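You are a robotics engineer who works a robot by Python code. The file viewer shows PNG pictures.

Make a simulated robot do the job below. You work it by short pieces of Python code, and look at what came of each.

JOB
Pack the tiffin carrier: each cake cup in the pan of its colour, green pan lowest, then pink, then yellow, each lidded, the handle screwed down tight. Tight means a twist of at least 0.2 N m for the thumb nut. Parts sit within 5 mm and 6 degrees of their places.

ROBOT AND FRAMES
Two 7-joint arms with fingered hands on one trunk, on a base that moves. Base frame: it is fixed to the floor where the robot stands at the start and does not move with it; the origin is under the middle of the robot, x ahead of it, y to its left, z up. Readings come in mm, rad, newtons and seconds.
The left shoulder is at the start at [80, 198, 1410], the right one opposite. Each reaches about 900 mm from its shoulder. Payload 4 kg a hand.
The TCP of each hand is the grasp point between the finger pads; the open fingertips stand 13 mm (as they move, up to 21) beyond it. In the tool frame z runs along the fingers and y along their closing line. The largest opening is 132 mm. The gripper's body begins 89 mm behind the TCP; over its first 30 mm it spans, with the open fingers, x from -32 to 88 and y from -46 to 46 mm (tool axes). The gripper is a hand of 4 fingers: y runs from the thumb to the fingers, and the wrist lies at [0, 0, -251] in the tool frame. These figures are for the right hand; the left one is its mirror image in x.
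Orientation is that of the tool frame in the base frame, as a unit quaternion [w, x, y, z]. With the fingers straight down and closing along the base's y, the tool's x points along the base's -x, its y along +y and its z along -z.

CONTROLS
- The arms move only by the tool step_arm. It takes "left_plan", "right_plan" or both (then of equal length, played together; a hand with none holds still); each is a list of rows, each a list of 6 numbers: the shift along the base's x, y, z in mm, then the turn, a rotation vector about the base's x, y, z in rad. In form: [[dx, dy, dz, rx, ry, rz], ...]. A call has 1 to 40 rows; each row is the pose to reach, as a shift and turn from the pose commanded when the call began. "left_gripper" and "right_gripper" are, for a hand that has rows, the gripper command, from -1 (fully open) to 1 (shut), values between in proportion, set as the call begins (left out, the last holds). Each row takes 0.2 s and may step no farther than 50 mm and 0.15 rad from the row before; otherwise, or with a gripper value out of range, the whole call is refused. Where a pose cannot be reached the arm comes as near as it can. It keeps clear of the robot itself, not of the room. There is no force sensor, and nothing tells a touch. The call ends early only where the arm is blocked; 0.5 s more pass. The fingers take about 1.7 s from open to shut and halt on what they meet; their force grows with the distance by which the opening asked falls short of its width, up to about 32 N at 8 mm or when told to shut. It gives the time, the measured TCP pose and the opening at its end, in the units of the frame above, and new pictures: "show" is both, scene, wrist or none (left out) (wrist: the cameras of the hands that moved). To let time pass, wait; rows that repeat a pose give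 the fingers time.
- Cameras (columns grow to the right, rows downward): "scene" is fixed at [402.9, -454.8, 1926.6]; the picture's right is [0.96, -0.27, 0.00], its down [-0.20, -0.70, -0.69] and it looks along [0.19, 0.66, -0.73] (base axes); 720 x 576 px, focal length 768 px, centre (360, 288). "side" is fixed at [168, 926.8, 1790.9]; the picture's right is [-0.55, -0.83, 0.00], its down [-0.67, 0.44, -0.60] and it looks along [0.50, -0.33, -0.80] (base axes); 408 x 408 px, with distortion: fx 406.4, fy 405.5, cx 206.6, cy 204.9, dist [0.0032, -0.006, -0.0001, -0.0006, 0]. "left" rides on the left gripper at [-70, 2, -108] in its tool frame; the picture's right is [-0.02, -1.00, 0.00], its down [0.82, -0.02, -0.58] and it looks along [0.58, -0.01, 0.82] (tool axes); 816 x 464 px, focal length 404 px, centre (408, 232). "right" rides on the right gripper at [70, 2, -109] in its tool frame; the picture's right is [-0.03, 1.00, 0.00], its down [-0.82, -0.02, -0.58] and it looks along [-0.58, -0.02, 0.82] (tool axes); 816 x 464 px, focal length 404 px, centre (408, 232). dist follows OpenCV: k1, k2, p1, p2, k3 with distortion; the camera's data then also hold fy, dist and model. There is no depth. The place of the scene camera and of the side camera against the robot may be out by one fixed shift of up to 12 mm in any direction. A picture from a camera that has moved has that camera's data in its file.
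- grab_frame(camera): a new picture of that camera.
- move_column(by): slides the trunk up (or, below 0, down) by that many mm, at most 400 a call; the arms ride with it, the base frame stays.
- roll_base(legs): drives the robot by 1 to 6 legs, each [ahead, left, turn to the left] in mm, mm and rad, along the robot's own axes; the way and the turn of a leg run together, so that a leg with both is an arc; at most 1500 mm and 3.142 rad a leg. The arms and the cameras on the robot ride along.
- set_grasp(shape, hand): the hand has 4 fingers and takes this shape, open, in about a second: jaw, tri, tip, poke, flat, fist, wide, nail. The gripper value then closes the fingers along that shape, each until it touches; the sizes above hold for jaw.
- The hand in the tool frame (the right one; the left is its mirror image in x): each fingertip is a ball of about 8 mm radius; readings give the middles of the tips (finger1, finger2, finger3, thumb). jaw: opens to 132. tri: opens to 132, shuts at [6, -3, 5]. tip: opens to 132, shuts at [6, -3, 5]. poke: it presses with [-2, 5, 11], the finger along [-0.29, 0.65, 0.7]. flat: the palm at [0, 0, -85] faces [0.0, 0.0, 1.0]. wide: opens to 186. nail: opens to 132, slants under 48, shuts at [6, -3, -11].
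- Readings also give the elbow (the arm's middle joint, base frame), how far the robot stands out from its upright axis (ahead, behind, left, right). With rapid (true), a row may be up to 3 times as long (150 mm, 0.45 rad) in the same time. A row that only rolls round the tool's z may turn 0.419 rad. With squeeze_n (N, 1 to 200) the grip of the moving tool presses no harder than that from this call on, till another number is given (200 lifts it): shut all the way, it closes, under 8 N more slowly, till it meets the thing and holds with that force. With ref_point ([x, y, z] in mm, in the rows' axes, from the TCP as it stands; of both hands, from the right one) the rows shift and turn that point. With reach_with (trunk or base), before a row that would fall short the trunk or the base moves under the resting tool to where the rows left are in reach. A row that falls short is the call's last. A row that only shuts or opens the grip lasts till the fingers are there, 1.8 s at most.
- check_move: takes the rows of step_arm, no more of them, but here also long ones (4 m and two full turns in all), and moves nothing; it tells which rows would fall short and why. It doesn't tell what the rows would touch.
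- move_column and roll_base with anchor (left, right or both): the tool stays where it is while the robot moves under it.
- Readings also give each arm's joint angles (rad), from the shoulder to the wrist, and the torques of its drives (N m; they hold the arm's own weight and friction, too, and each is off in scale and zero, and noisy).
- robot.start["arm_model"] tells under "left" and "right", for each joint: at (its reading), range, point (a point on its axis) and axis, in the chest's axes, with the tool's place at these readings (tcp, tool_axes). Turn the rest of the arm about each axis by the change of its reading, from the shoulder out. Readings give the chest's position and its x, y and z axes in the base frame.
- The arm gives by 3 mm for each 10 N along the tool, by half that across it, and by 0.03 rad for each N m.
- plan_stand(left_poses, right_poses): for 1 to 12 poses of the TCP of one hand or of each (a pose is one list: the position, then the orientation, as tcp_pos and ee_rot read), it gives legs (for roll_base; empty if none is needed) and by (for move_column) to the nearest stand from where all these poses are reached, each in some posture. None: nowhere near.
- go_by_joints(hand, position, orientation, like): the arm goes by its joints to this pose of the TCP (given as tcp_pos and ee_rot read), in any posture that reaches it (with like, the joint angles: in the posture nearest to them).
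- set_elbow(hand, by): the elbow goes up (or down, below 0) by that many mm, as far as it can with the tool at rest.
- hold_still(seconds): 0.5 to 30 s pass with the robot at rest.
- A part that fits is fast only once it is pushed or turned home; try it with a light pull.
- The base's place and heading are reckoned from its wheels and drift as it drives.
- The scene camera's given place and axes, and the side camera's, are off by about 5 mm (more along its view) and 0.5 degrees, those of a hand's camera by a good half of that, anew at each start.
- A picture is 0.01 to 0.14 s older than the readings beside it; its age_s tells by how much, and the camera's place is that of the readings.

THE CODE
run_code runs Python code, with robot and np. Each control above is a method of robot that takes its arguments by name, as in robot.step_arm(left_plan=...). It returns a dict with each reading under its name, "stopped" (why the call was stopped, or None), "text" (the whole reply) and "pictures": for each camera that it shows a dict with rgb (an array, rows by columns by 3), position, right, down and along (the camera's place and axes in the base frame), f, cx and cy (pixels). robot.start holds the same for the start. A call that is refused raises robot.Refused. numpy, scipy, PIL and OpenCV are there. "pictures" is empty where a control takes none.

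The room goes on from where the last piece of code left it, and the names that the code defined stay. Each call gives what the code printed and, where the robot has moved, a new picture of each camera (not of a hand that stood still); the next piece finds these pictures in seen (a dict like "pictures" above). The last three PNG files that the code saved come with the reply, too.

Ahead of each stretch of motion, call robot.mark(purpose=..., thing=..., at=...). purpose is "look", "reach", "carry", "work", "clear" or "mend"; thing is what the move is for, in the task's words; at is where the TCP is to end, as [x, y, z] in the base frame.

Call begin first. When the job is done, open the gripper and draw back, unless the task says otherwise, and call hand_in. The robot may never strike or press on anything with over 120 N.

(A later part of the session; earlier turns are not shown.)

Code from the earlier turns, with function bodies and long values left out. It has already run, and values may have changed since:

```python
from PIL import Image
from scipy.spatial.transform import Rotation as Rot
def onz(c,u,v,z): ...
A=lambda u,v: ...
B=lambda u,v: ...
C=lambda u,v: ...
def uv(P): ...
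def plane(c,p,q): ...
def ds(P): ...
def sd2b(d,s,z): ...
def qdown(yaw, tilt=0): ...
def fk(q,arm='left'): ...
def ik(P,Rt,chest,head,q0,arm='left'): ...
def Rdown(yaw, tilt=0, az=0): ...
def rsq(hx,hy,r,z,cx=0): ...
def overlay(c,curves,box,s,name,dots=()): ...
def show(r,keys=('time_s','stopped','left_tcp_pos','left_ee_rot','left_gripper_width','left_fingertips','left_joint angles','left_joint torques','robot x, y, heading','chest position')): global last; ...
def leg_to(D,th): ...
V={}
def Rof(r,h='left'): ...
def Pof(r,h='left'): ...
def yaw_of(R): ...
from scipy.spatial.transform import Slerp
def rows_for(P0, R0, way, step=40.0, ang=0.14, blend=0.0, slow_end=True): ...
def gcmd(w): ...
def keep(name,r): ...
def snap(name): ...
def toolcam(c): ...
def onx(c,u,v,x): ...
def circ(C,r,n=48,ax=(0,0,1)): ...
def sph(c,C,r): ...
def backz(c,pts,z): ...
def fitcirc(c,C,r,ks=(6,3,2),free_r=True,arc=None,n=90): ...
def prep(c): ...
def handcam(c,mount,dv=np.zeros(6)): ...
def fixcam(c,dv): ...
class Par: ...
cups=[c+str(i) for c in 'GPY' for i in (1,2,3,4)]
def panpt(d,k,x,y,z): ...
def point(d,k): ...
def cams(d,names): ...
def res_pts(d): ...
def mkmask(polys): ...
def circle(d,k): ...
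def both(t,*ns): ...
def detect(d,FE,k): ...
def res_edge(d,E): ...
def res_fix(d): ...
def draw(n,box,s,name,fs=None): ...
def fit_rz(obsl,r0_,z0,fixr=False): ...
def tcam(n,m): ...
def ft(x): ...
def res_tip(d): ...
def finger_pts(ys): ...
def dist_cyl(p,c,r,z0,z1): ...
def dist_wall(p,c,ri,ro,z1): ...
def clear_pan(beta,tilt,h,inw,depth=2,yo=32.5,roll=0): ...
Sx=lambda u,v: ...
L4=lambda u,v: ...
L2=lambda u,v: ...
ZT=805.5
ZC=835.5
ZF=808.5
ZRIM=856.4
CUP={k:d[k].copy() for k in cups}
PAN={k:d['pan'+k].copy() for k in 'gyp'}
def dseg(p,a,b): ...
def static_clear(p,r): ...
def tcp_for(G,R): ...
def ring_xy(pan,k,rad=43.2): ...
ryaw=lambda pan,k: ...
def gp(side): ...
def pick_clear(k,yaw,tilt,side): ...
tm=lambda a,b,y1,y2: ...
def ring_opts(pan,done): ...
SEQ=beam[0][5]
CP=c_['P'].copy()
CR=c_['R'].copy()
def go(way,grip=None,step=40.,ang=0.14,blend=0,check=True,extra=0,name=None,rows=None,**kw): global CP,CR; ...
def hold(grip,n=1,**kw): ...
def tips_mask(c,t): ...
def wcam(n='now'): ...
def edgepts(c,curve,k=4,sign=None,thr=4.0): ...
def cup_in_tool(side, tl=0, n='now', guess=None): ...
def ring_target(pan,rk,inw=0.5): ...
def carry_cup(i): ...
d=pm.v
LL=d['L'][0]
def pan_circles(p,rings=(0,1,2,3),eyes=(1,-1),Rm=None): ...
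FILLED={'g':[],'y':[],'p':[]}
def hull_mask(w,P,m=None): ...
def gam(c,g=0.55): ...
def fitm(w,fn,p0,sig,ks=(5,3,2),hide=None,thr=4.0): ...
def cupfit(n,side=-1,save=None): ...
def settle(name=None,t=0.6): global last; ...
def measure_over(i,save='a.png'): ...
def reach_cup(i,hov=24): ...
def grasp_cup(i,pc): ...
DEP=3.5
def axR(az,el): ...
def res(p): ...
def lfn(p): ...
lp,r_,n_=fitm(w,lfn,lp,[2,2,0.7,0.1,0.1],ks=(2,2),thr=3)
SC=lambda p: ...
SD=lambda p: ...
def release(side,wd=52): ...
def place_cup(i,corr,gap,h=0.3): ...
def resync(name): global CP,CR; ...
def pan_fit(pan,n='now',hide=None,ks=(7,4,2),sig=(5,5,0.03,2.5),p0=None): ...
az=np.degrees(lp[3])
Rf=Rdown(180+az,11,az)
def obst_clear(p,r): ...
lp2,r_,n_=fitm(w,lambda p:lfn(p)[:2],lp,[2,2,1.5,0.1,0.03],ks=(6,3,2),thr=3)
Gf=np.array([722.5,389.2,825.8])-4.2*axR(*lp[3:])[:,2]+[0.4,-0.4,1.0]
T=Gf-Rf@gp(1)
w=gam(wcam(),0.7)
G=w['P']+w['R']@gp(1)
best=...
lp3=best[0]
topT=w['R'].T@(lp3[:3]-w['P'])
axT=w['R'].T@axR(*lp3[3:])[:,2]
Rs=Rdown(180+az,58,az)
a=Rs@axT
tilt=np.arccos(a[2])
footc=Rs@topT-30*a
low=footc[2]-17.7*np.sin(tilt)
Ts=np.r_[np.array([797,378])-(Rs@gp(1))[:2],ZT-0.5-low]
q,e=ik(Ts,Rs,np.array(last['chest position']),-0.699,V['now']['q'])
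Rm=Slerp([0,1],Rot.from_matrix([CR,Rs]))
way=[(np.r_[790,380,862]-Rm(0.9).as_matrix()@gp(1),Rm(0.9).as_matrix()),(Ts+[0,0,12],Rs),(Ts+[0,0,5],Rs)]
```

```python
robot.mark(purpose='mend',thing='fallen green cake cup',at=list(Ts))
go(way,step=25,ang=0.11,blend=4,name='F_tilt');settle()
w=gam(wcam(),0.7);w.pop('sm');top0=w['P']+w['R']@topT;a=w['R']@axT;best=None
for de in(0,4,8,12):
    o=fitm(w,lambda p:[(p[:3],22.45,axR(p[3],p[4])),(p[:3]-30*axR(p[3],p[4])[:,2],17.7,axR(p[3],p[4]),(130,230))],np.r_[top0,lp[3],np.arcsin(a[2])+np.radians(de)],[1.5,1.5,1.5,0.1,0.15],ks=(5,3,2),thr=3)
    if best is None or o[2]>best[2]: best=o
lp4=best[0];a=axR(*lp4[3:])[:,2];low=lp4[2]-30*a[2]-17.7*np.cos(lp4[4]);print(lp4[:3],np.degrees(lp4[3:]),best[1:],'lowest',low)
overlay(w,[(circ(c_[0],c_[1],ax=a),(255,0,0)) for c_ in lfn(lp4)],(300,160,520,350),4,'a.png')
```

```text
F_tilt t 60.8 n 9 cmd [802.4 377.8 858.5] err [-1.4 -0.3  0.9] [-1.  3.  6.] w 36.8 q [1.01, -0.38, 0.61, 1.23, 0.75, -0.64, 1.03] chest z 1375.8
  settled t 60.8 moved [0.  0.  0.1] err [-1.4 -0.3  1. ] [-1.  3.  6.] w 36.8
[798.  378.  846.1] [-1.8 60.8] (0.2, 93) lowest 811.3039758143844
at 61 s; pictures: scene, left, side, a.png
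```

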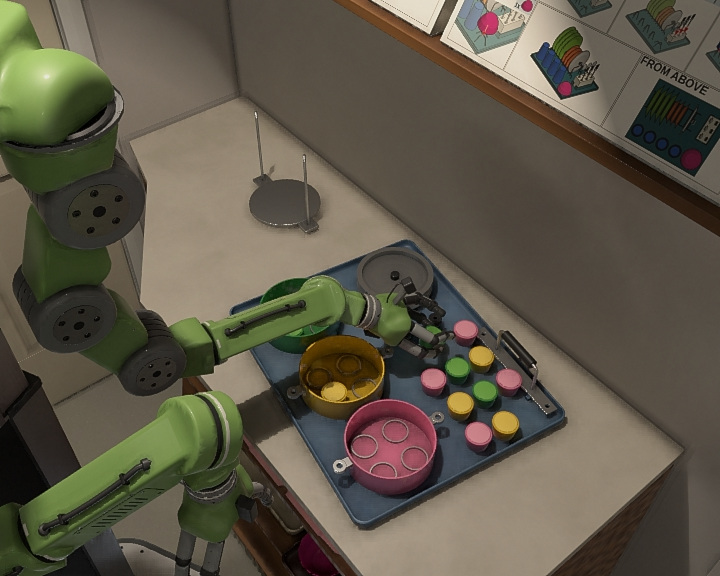

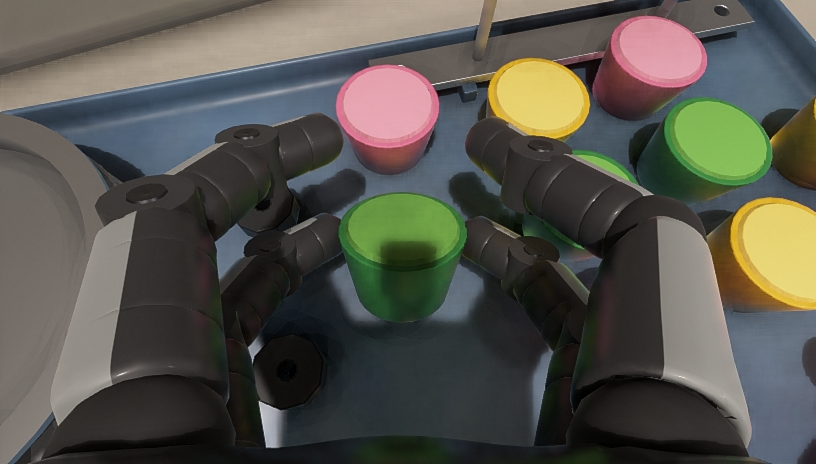

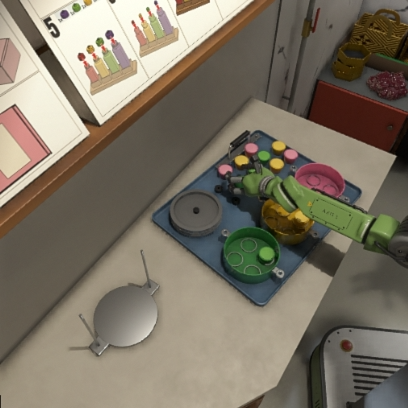

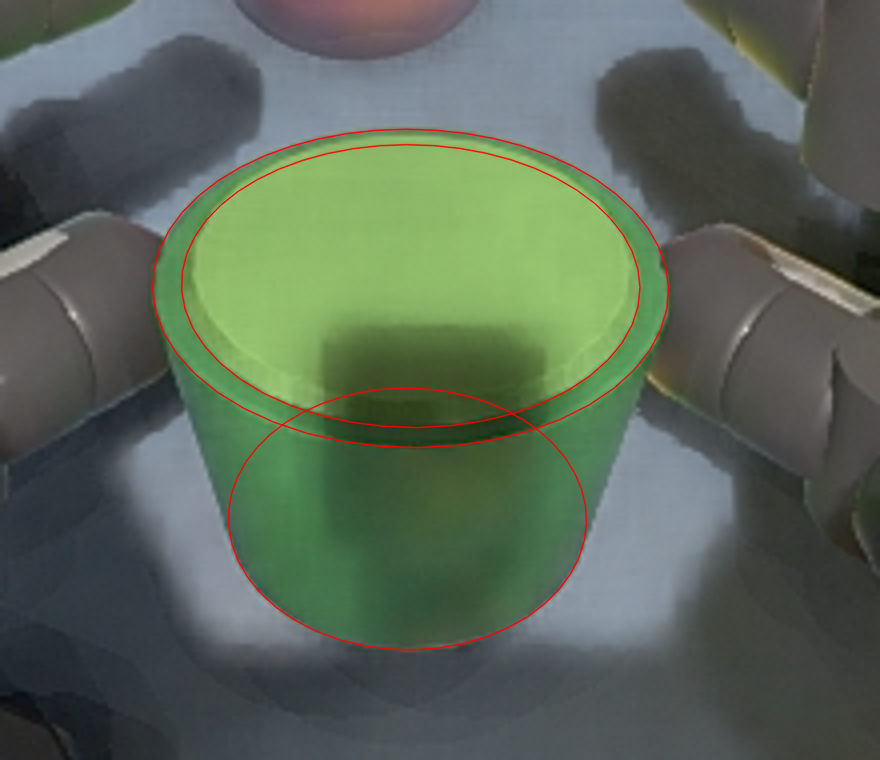

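```python
go([(CP+[0,0,-6],CR),(CP+[-4,0,-7.3],CR),(CP+[-8,0,-8.6],CR)],step=5)
print(release(1,54));settle('F_rel')
w=gam(wcam(),0.7);w.pop('sm')
best=None
for x0 in(778,782,786):
    o=fitm(w,lambda p:[(p,22.4),(p-[0,0,0.2],20.0)],[x0,378,ZC],[4,4,0.7],ks=(8,4,2),thr=3)
    if best is None or o[2]>best[2]: best=o
print(best);overlay(w,[(circ(best[0],22.4),(255,0,0))],(260,160,560,380),3,'a.png')
```

```text
v27 t 62.1 n 4 cmd [794.4 377.8 849.9] err [-0.7  0.1  1.5] [-2. -1.  6.] w 37.2 q [1.02, -0.38, 0.59, 1.23, 0.78, -0.62, 0.99] chest z 1374.7
v28 t 63.4 n 1 cmd [794.4 377.8 849.9] err [-0.3  0.5 -0.4] [-2.  2.  5.] w 52.5 q [1.02, -0.38, 0.59, 1.23, 0.78, -0.62, 0.99] chest z 1374.6
  tips [ 35.4  34.  -33.7 -35.2]
True
  settled t 63.4 moved [0. 0. 0.] err [-0.3  0.5 -0.4] [-2.  2.  5.] w 52.5
(array([786.8, 379.1, 835.1]), 0.3, 101)
at 63 s; pictures: scene, left, side, a.png
```

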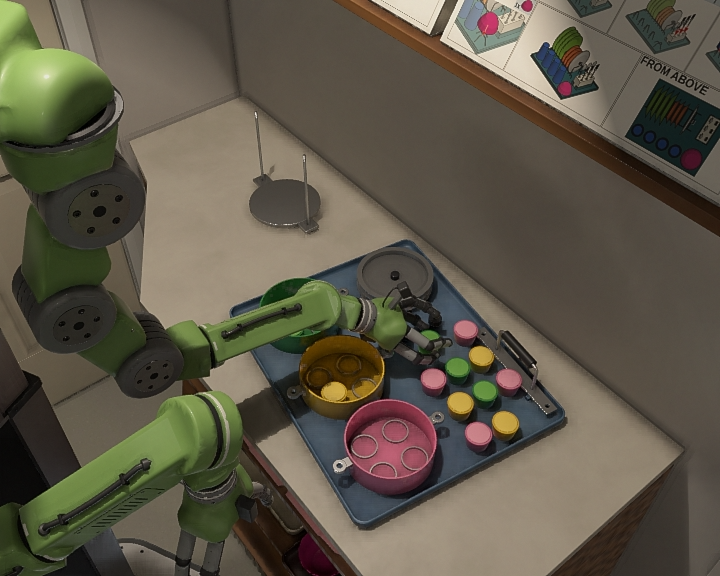

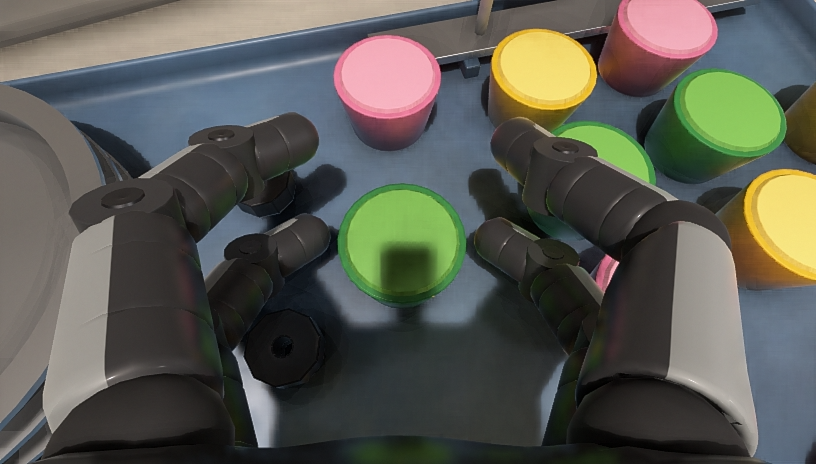

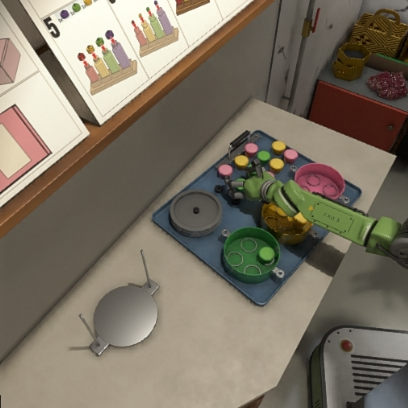

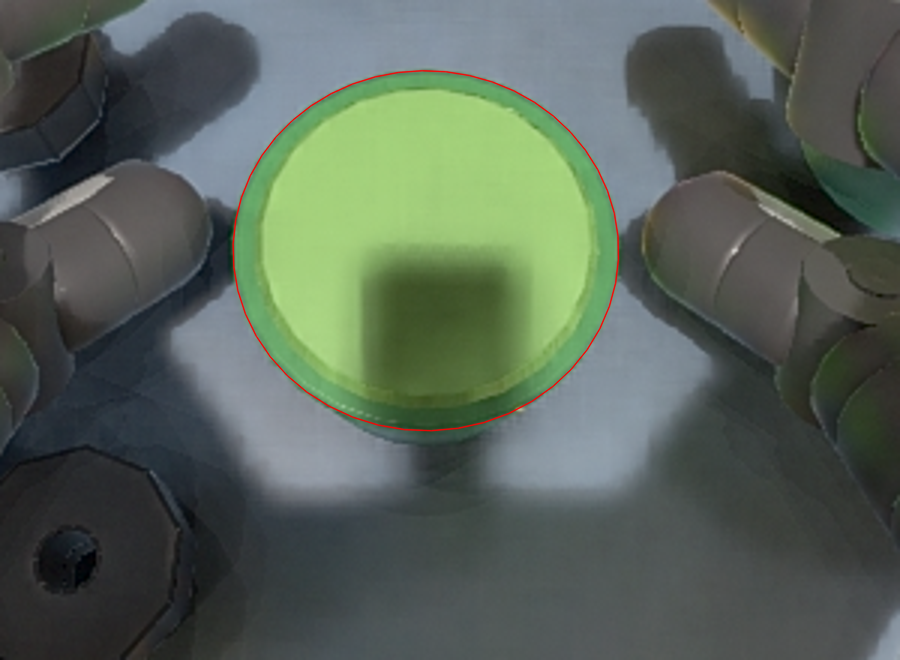

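```python
CUP['G2']=best[0][:2].copy();SEQ[1]=('G2',177.4,0,1,0,58.4,5)
Ru=Rdown(177.4);G0=CP+CR@gp(1);G1_=np.r_[CUP['G2'],ZC-DEP];Rm=Slerp([0,1],Rot.from_matrix([CR,Ru]))
robot.mark(purpose='mend',thing='green cake cup',at=list(G1_-Ru@gp(1)))
go([(G0+t*(G1_-G0)+[0,0,2*np.sin(np.pi*t)]-Rm(t).as_matrix()@gp(1),Rm(t).as_matrix()) for t in np.linspace(0.1,1,10)],ang=0.12,name='G2_b');settle()
inh,sw,q_,foot,top=cupfit('now',1);print(inh,sw,q_,V['now']['tips'][:,1])
if abs(inh[0]-18.2)<2.5 and abs(inh[1])<2.5 and inh[2]<3.2:
    hold(gcmd(37),squeeze_n=12,name='G2_grip');print(V['now']['tips'][:,1])
    carry_cup(1);settle();corr,gap,pp,ok=measure_over(1);print(ok)
```

```text
G2_b t 65.9 n 10 cmd [805.  378.3 837. ] err [-0.1 -0.1 -0.2] [4. 3. 3.] w 53.1 q [0.87, 0.35, 0.67, 0.44, 0.54, -1.76, 1.91] chest z 1374.8
  settled t 65.9 moved [0. 0. 0.] err [-0.1 -0.1 -0.2] [4. 3. 3.] w 53.1
[18.8 -0.3  1.3] -0.5 (0.29, 96) [ 35.4  35.3 -35.1 -35.2]
G2_grip t 67.0 n 1 cmd [805.  378.3 837. ] err [ 0.1 -0.4 -0.6] [3. 1. 4.] w 33.6 q [0.87, 0.35, 0.67, 0.44, 0.54, -1.76, 1.91] chest z 1374.8
[ 17.9  27.7 -28.3 -21.6]
G2_over t 71.1 n 18 cmd [584.  527.5 857. ] err [-1.2 -0.2 -0.4] [1. 3. 2.] w 37.1 q [1.38, -0.34, 0.92, 1.16, 0.75, -2.15, -0.48] chest z 1375.3
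  settled t 71.1 moved [-0.1 -0.1  0.1] err [-1.3 -0.3 -0.3] [1. 2. 2.] w 37.1
  in hand [19.9  0.5  1.4] swing 0.3 0.26 82 | pan d [ 0.6 -0.2] 0.05 -0.7 0.23 360 | corr [ 0.7 -1. ] gap 17.6
True
at 71 s; pictures: scene, left, side, a.png
```

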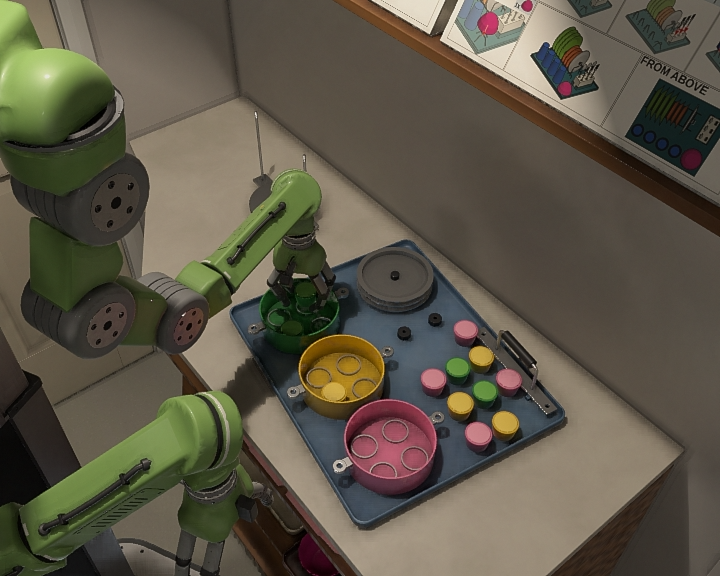

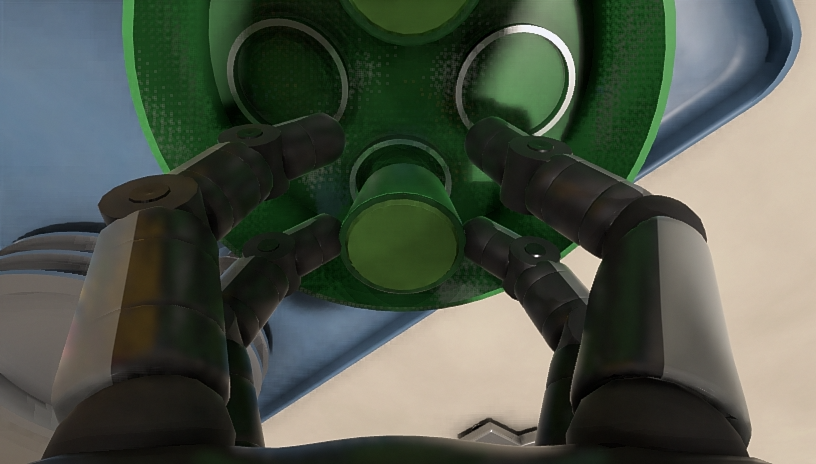

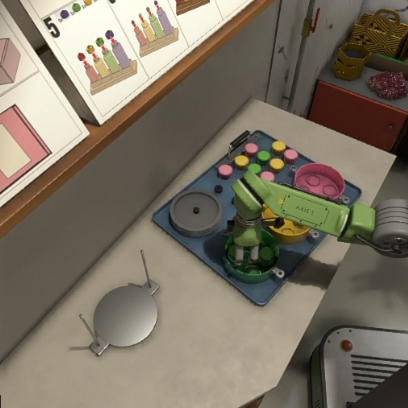

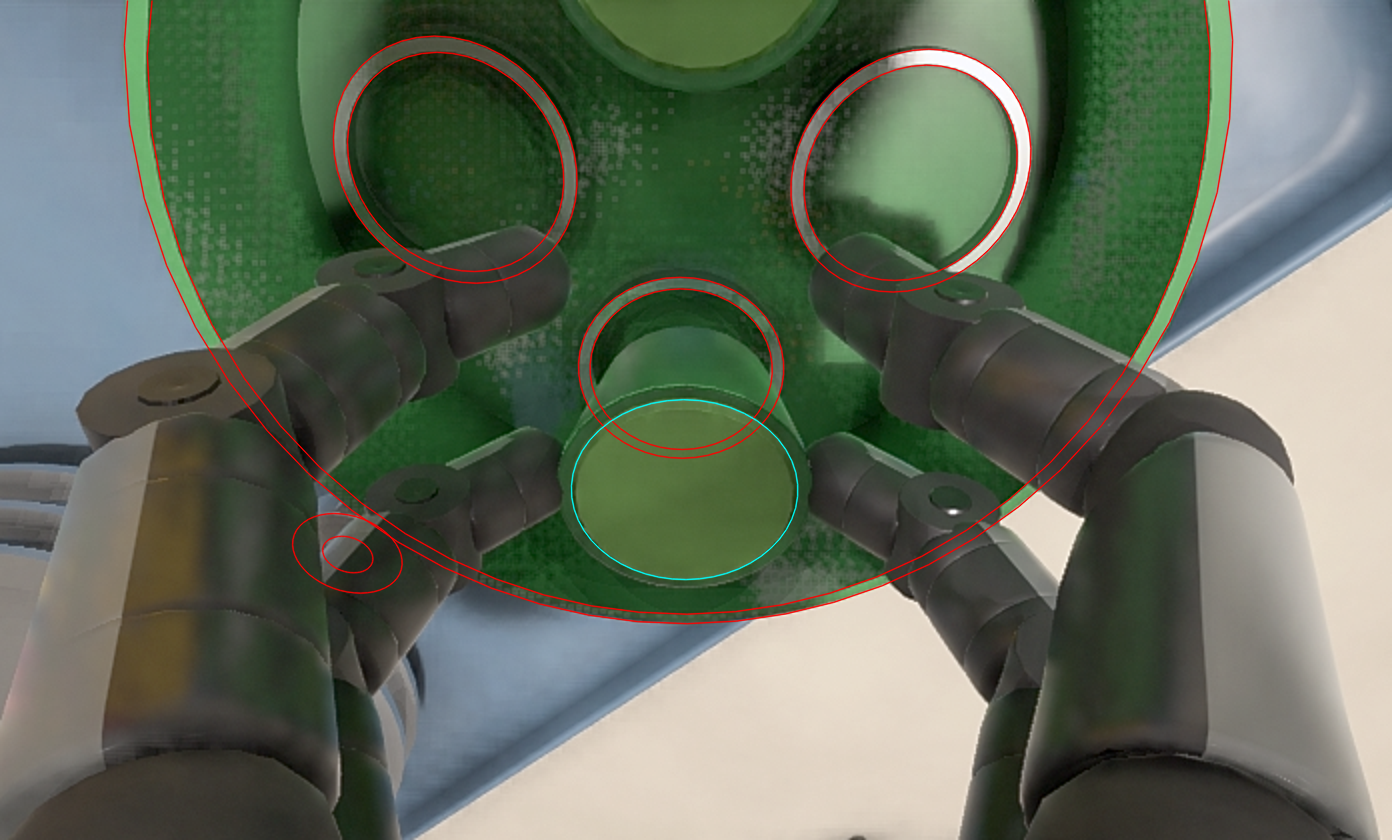

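```python
def release(side,wd=None):
    idx=(0,3) if side<0 else (1,2);wd=wd or (51 if side<0 else 53.5)
    for n_ in range(3):
        hold(gcmd(wd+4*n_));t=V['now']['tips'];print('  tips',t[:,1])
        if min(abs(t[idx[0],1]),abs(t[idx[1],1]))>31.5: return True
    return False
print(place_cup(1,corr,gap))
```

```text
v32 t 72.4 n 4 cmd [584.1 526.4 839.6] err [-1.2 -1.5 -0.2] [1. 1. 4.] w 36.4 q [1.38, -0.32, 0.87, 1.15, 0.71, -2.08, -0.52] chest z 1375.3
  settled t 72.4 moved [-0. -0.  0.] err [-1.3 -1.5 -0.2] [1. 1. 4.] w 36.4
  in hand [19.6  0.2  1.2] swing 0.7 0.28 77 | pan d [ 0.5 -1.1] 0.09 -0.1 0.28 293 | corr [0.8 0.5] gap -0.1
v33 t 73.8 n 1 cmd [584.1 526.4 839.6] err [-1.1 -1.3  0.1] [1. 1. 4.] w 52.1 q [1.38, -0.32, 0.87, 1.15, 0.71, -2.08, -0.52] chest z 1375.3
  tips [ 33.7  33.3 -33.1 -33.9]
  in hand [19.2  0.2  1.6] swing 0.5 0.35 82 | pan d [ 0.5 -1.1] 0.09 -0.1 0.29 311 | corr [0.8 0.6] gap -0.2
True
at 74 s; pictures: scene, left, side, a.png
```

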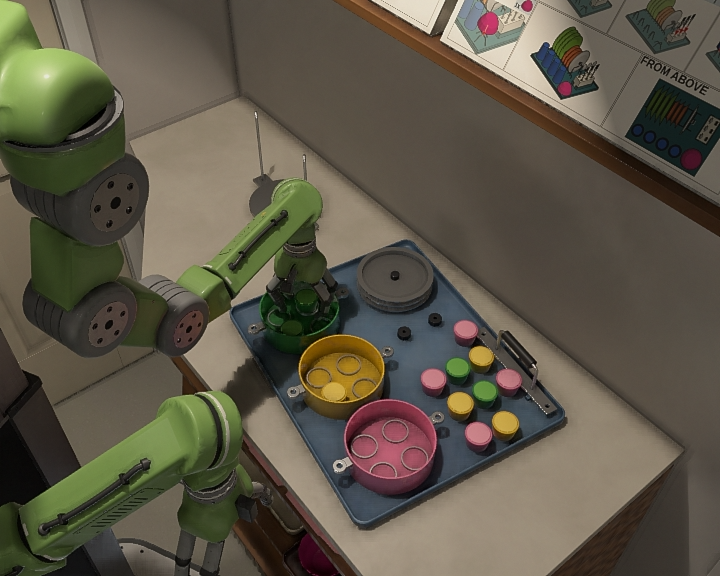

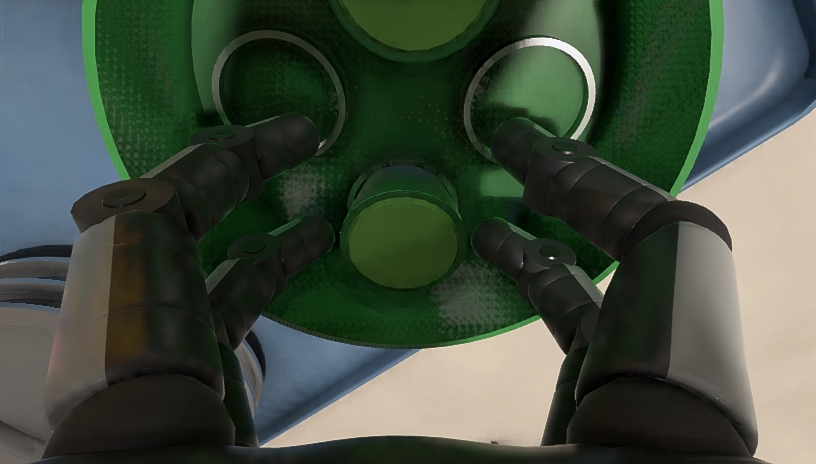

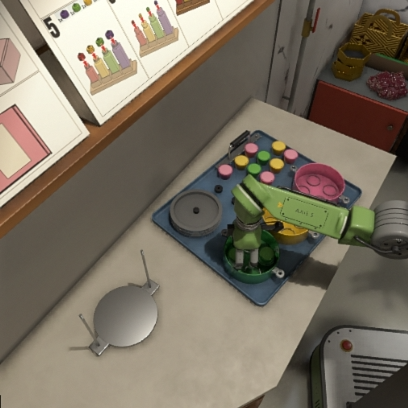

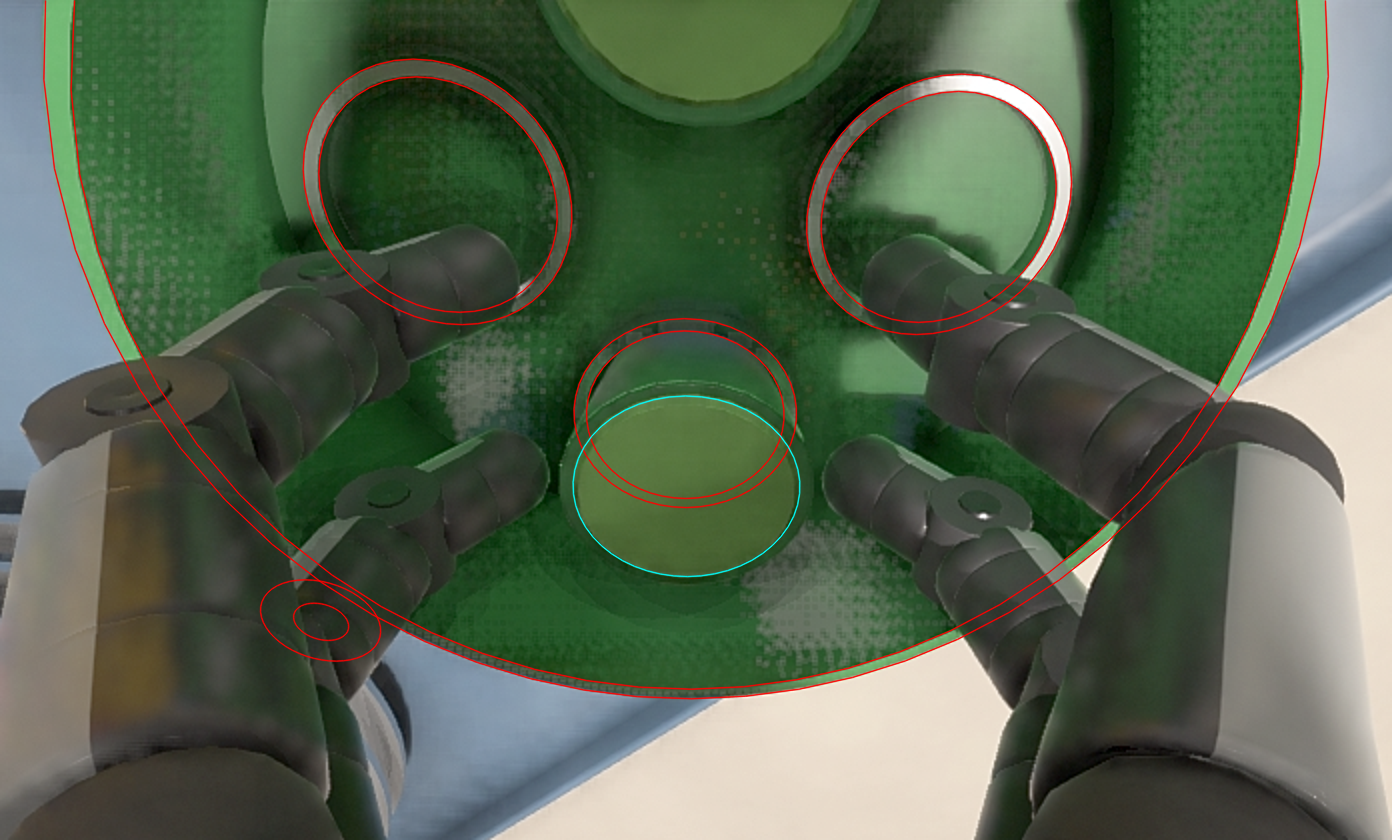

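```python
CN={'G':'green','Y':'yellow','P':'pink'}
def see_cup(k):
    T=CUP[k];w=gam(wcam(),0.7);w.pop('sm')
    p,r_,n_=fitm(w,lambda p:[(p,22.4),(p-[0,0,0.2],20.0)],np.r_[T,ZC],[3,3,0.7],ks=(5,3,2),thr=3)
    print('  cup d',p-np.r_[T,ZC],r_,n_)
    overlay(w,[(circ(p,22.4),(255,0,0))],(160,20,660,360),2,'b.png')
    return p,(r_<0.5 and n_>45 and np.linalg.norm(p[:2]-T)<4)
def column(by,name):
    global CP
    z0=last['chest position'][2];old=CP.copy();e0=V['now']['P0']-CP;oR=CR.copy()
    r=robot.move_column(by=by);show(r,());assert not r['stopped'],r['text']
    resync(name);print('  column',by,'moved',CP-old-e0)
def reach_cup(i,hov=24,col=0,grip=None):
    k,y,tl,side,rk,ry,_=SEQ[i];R0=CR.copy();R=Rdown(y,tl,y);G0=CP+CR@gp(side);T=CUP[k]
    Rm=Slerp([0,1],Rot.from_matrix([R0,R]));P=lambda xy,z,R_:(np.r_[xy,z]-R_@gp(side),R_)
    robot.mark(purpose='reach',thing=CN[k[0]]+' cake cup',at=list(P(T,ZC-DEP,R)[0]))
    way=[(CP+[0,0,34],R0),P(G0[:2]+0.12*(T-G0[:2]),886,Rm(0.06).as_matrix())]
    if col: way+=[P(T,ZC-DEP+hov-col,R)]
    else: way+=[P(G0[:2]+0.9*(T-G0[:2]),882,Rm(0.97).as_matrix()),P(T,ZC-DEP+hov+10,R),P(T,ZC-DEP+hov,R)]
    go(way,blend=5,step=42,name=k+'_hov',grip=grip)
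    if col: column(col,k+'_hov')
    else: settle()
    return see_cup(k)
print([round(v,1) for v in(pick_clear('P1',65.9,0,-1)[0],pick_clear('P1',65.9,0,-1)[1]['Y2'])],[(y,round(pick_clear('P1',y,0,-1)[0],1)) for y in(70,80,90,103)])
pc,ok=reach_cup(3,col=-55,hov=28)
```

```text
[np.float64(5.7), np.float64(29.2)] [(70, np.float64(5.4)), (80, np.float64(4.5)), (90, np.float64(4.9)), (103, np.float64(8.9))]
P1_hov t 76.3 n 10 cmd [867.8 399.9 920. ] err [-1.8 -0.3 -0.4] [-3.  6. -3.] w 53.2 q [0.89, 0.72, 0.45, 0.38, 0.6, -1.88, -0.01] chest z 1374.5
P1_hov [867.3 399.8 864.5] 65.8 [0.89, 0.72, 0.41, 0.44, 0.61, -1.9, 0.0] [104.4, 193.2, 1321.1] [564.1, 341.9, 1153.9]
  column -55 moved [  1.3   0.1 -55.2]
  cup d [ 0.8  0.5 -0.3] 0.26 94
at 78 s; pictures: scene, right, left, side, b.png
```

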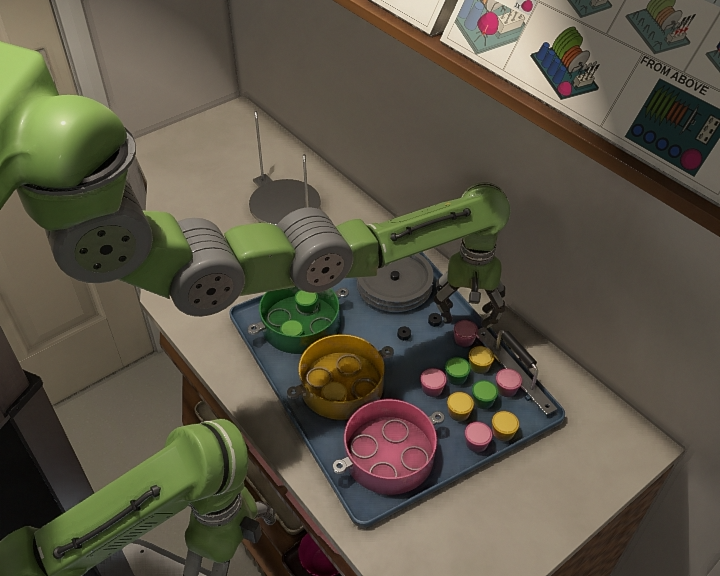

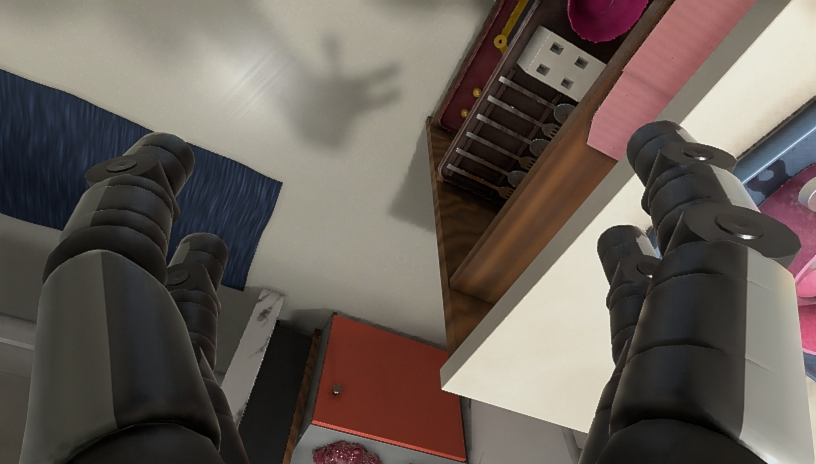

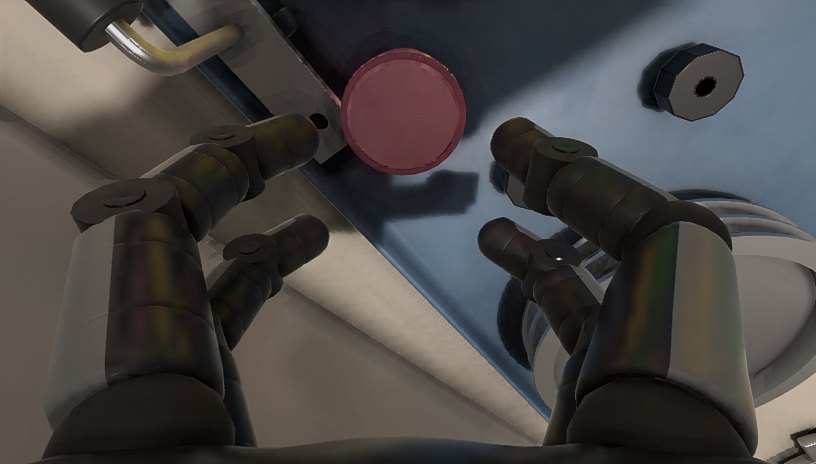

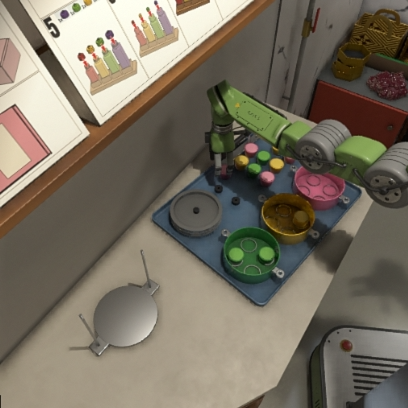

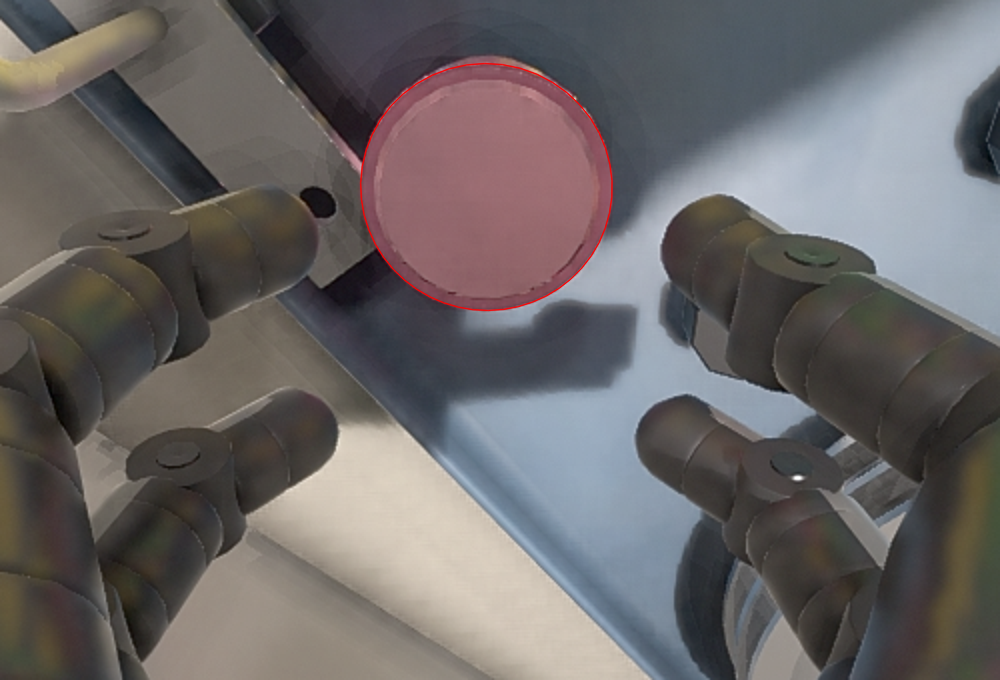

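```python
def do_cup(i,pc,h=0.3):
    grasp_cup(i,pc);carry_cup(i);settle();corr,gap,pp,ok=measure_over(i)
    if not ok: print('CHECK over');return False
    return place_cup(i,corr,gap,h)
if ok: print(do_cup(3,pc))
```

```text
v36 t 78.7 n 3 cmd [868.2 400.2 837. ] err [ 0.9 -0.9 -0.8] [5. 1. 6.] w 53.2 q [0.88, 0.78, 0.29, 0.41, 0.55, -1.78, -0.04] chest z 1321.1
P1_grip t 80.0 n 1 cmd [868.2 400.2 837. ] err [ 0.1 -0.8 -1.9] [ 5. -0.  7.] w 34.5 q [0.88, 0.78, 0.29, 0.41, 0.55, -1.78, -0.04] chest z 1321.1
  tips [ 28.4  12.8 -12.5 -27.4] in hand (array([-17.2,   0.5,   0.4]), np.float64(0.4), (0.29, 76))
P1_over t 82.7 n 11 cmd [633.3 165.6 857. ] err [0.8 0.1 0.1] [ 2. -1.  3.] w 38.3 q [0.35, -0.55, 1.34, 0.99, 0.78, -2.22, 0.68] chest z 1319.1
  settled t 82.7 moved [0. 0. 0.] err [0.8 0.1 0.1] [ 2. -1.  3.] w 38.3
  in hand [-17.    0.5   1.2] swing 0.3 0.3 76 | pan d [ 0.9 -0.1] -0.16 -0.5 0.21 387 | corr [-1.1 -1.2] gap 17.8
v39 t 84.0 n 4 cmd [632.6 164.5 839.5] err [-2.8  0.2 -0.1] [ 2. -1.  3.] w 35.8 q [0.34, -0.55, 1.29, 0.99, 0.75, -2.16, 0.65] chest z 1318.6
  settled t 84.0 moved [0. 0. 0.] err [-2.8  0.2 -0.1] [ 2. -1.  3.] w 35.8
  in hand [-17.3   0.3   1.1] swing 3.2 0.29 74 | pan d [-0.1  1.1] -0.12 -0.6 0.27 357 | corr [2.2 0.5] gap 0.5
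v40 t 85.5 n 1 cmd [632.6 164.5 839.5] err [-1.7 -0.2  0.1] [ 1. -1.  3.] w 54.7 q [0.34, -0.54, 1.29, 0.99, 0.75, -2.15, 0.65] chest z 1318.6
  tips [ 34.1  33.  -33.1 -36.2]
  in hand [-16.1   0.1   1.9] swing -5.9 0.67 43 | pan d [ 0.1 -0.1] -0.37 -0.0 0.78 145 | corr [1.8 0.8] gap -0.6
False
at 85 s; pictures: scene, left, side, a.png
```

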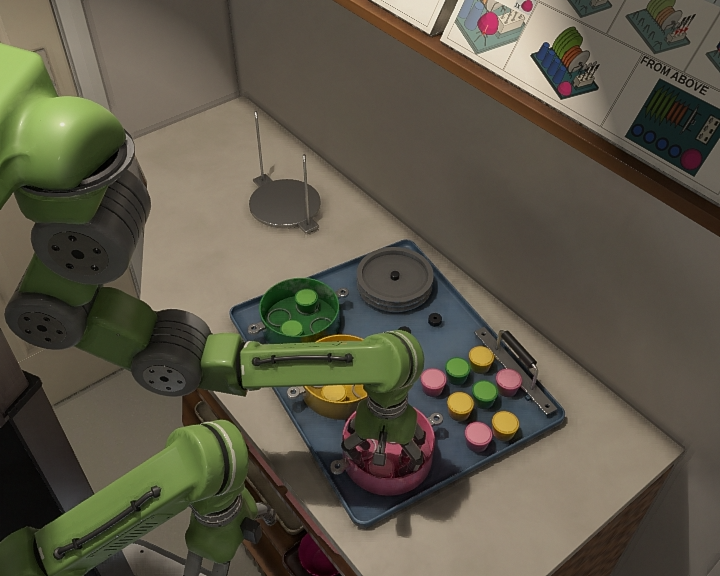

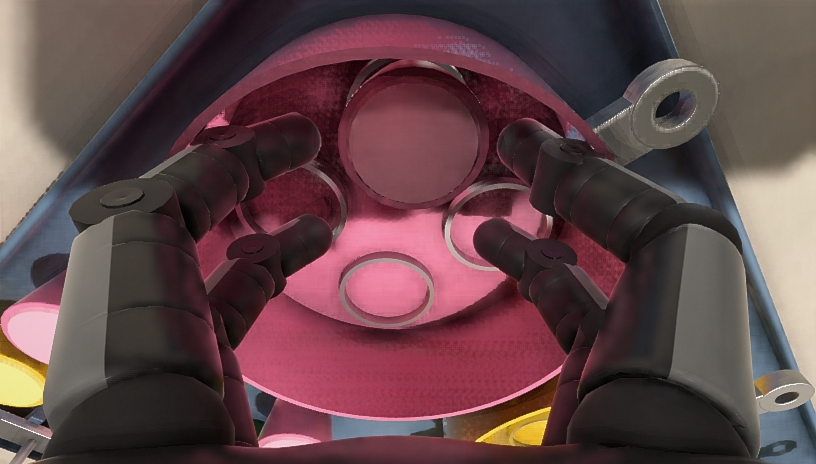

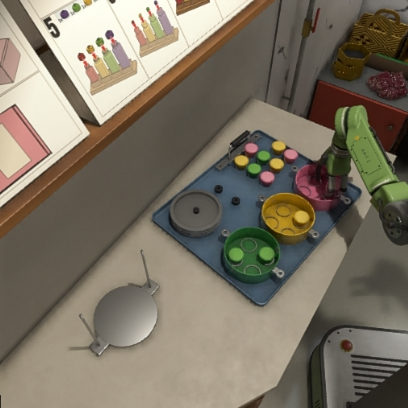

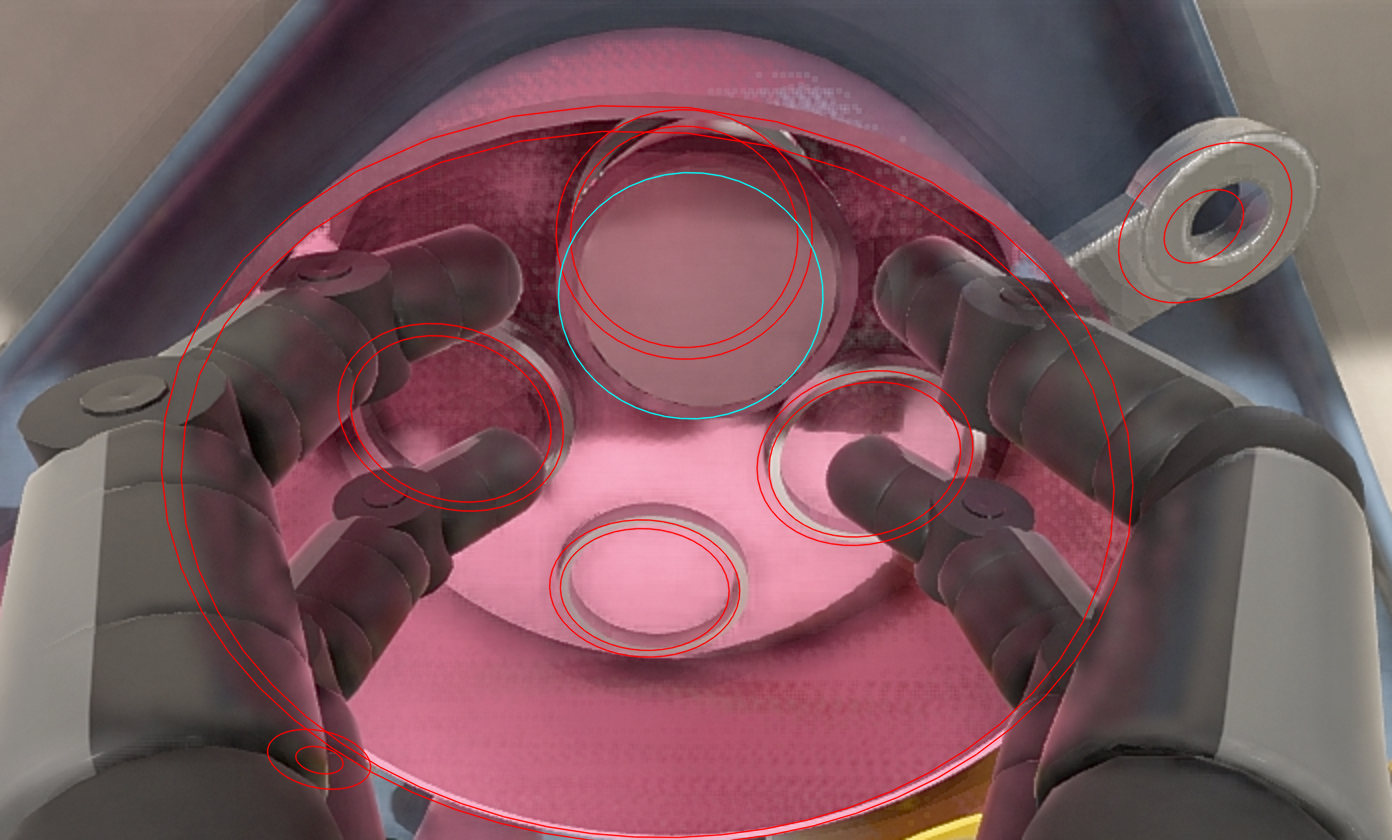

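```python
settle()
def refit(pan,n='now',starts=((0,0),(-3,0),(3,0),(0,3),(0,-3),(-3,-3))):
    w=gam(wcam(n),0.7);w.pop('sm');hide=np.zeros((464,816),np.uint8)
    for j in FILLED[pan]: hull_mask(w,np.r_[circ(np.r_[ring_xy(pan,j),ZF+30],25),circ(np.r_[ring_xy(pan,j),ZF],20)],hide)
    rings=[j for j in range(4) if j not in FILLED[pan]]
    o=[fitm(w,lambda p:pan_circles(p,rings),np.r_[PAN[pan][:2]+s_,PAN[pan][2],0],[4,4,0.04,1.5],ks=(7,4,2),hide=hide) for s_ in starts]
    pp,rp,npn=max(o,key=lambda x:x[2]);print('pan',pan,pp[:2]-PAN[pan][:2],round(np.degrees(pp[2]-PAN[pan][2]),2),round(pp[3],1),rp,npn)
    cv=[(circ(c_[0],c_[1]),(255,0,0)) for c_ in pan_circles(pp)]
    for j in FILLED[pan]:
        a=pp[2]+np.radians(45+90*j);C=np.r_[pp[:2]+43.2*np.array([np.cos(a),np.sin(a)]),ZF+30+pp[3]]
        try:
            o=[fitm(w,lambda p:[(p,22.4),(p-[0,0,0.2],20.0)],C+np.r_[s_,0],[3,3,1.5],ks=(4,3,2),thr=2.5) for s_ in((0,0),(1.5,0),(-1.5,0),(0,1.5),(0,-1.5))]
            p,r_,n_=max(o,key=lambda x:x[2]);print('   cup',j,'off',p-C,r_,n_);cv.append((circ(p,22.4),(0,255,255)))
        except Exception as e: print('   cup',j,'not seen')
    overlay(w,cv,(60,0,756,420),2,'a.png');return pp
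pp=refit('p');print(V['now']['tips'])
```

```text
settled t 85.5 moved [0. 0. 0.] err [-1.7 -0.2  0.1] [ 1. -1.  3.] w 54.7
pan p [-2.6 -0.3] -0.67 0.3 0.25 399
   cup 2 off [-1.5 -0.7 -0.2] 0.28 97
[[-17.2  34.1   5.1]
 [ 17.9  33.    4.8]
 [ 19.  -33.1   4.8]
 [-17.9 -36.2   5. ]]
at 85 s; pictures: a.png
```

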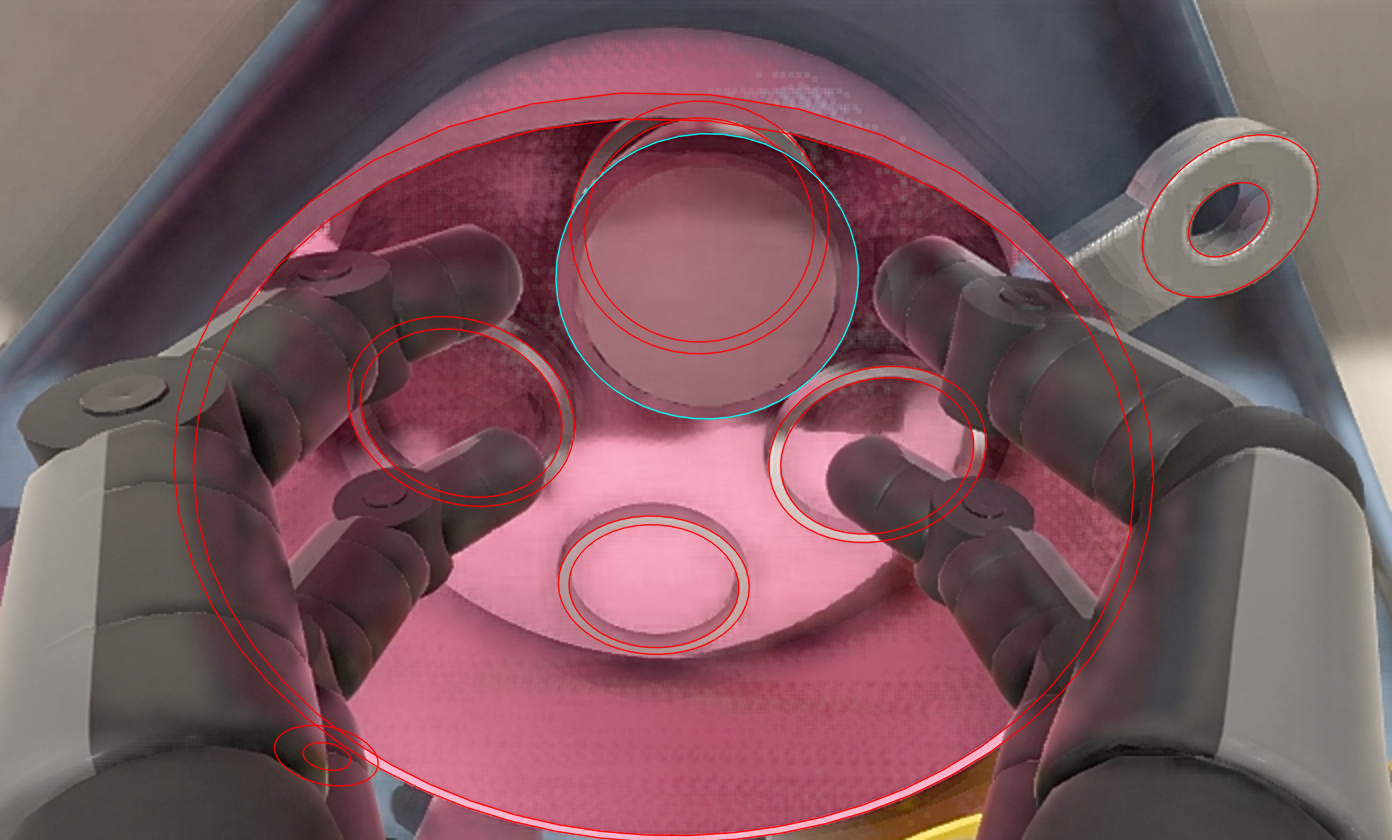

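```python
PAN['p']=pp[:3].copy()
REM=set(cups)-{'G1','G2','Y1','P1'}
def best_yaw(k,tl,side,ys):
    o=[]
    for y in ys:
        sc_,nb=pick_clear(k,y,tl,side);R=Rdown(y,tl,y);wr=np.r_[CUP[k],ZC]-R@gp(side)-251*R[:,2]
        shd=np.array(last['chest position'])+Rot.from_euler('z',last['robot x, y, heading'][2]).apply([78.5,196.3,0])
        o.append((int(y),round(float(min([sc_]+[nb[j] for j in nb if j in REM])),1),round(np.linalg.norm(wr-shd))))
    print(k,o)
best_yaw('G3',16,-1,range(-40,50,5))
for beta in(0,2.5,5): print(beta,clear_pan(beta,16,2.5,0.3,1.5,33.5),clear_pan(beta,16,2.5,0.3,1.5,28)[0])
```

```text
G3 [(-40, -0.5, 537), (-35, -0.5, 534), (-30, -0.5, 532), (-25, -0.5, 529), (-20, -0.5, 528), (-15, -0.5, 526), (-10, -0.5, 525), (-5, -0.5, 524), (0, 0.7, 524), (5, 3.5, 524), (10, 1.5, 525), (15, -0.1, 525), (20, -1.1, 527), (25, -1.5, 528), (30, -1.4, 530), (35, -0.7, 533), (40, -0.5, 535), (45, -0.5, 538)]
0 (array([-3. , 17.3, 17.3,  1.9]), array([13.5,  3. ,  3. , 13.5])) [-0.8 20.8 20.8  4.1]
2.5 (array([-1.9, 19. , 15.7,  0.8]), array([12.1,  3. ,  3. , 14.9])) [ 0.5 22.5 19.1  3.1]
5 (array([-0.7, 20.7, 14. , -0.3]), array([10.7,  3. ,  3. , 16.4])) [ 1.7 24.3 17.4  2.1]
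at 85 s; pictures: none, as the robot has not moved
```

```python
pth=lambda pan:np.degrees(PAN[pan][2])
SEQ[4]=('G3',5.,15,-1,1,pth('g')-41,3.5);DEP=2.2
pc,ok=reach_cup(4);print(ok,V['now']['tips'][:,1])
w=gam(wcam(),0.7);overlay(w,[(circ(np.r_[CUP[j],ZC],22.4),(255,0,0)) for j in REM],(0,0,816,420),2,'b.png')
```

```text
G3_hov t 88.2 n 11 cmd [829.8 305.9 866.8] err [-1.9  0.1  2.7] [-4. -2.  4.] w 50.2 q [0.72, 0.06, 0.84, 0.92, 0.6, -1.9, -0.89] chest z 1313.7
  settled t 88.2 moved [0. 0. 0.] err [-1.9  0.1  2.7] [-4. -2.  4.] w 50.2
  cup d [ 1.1 -0.1  0.7] 0.25 114
True [ 33.6  33.  -33.1 -34.8]
at 88 s; pictures: scene, left, side, b.png
```

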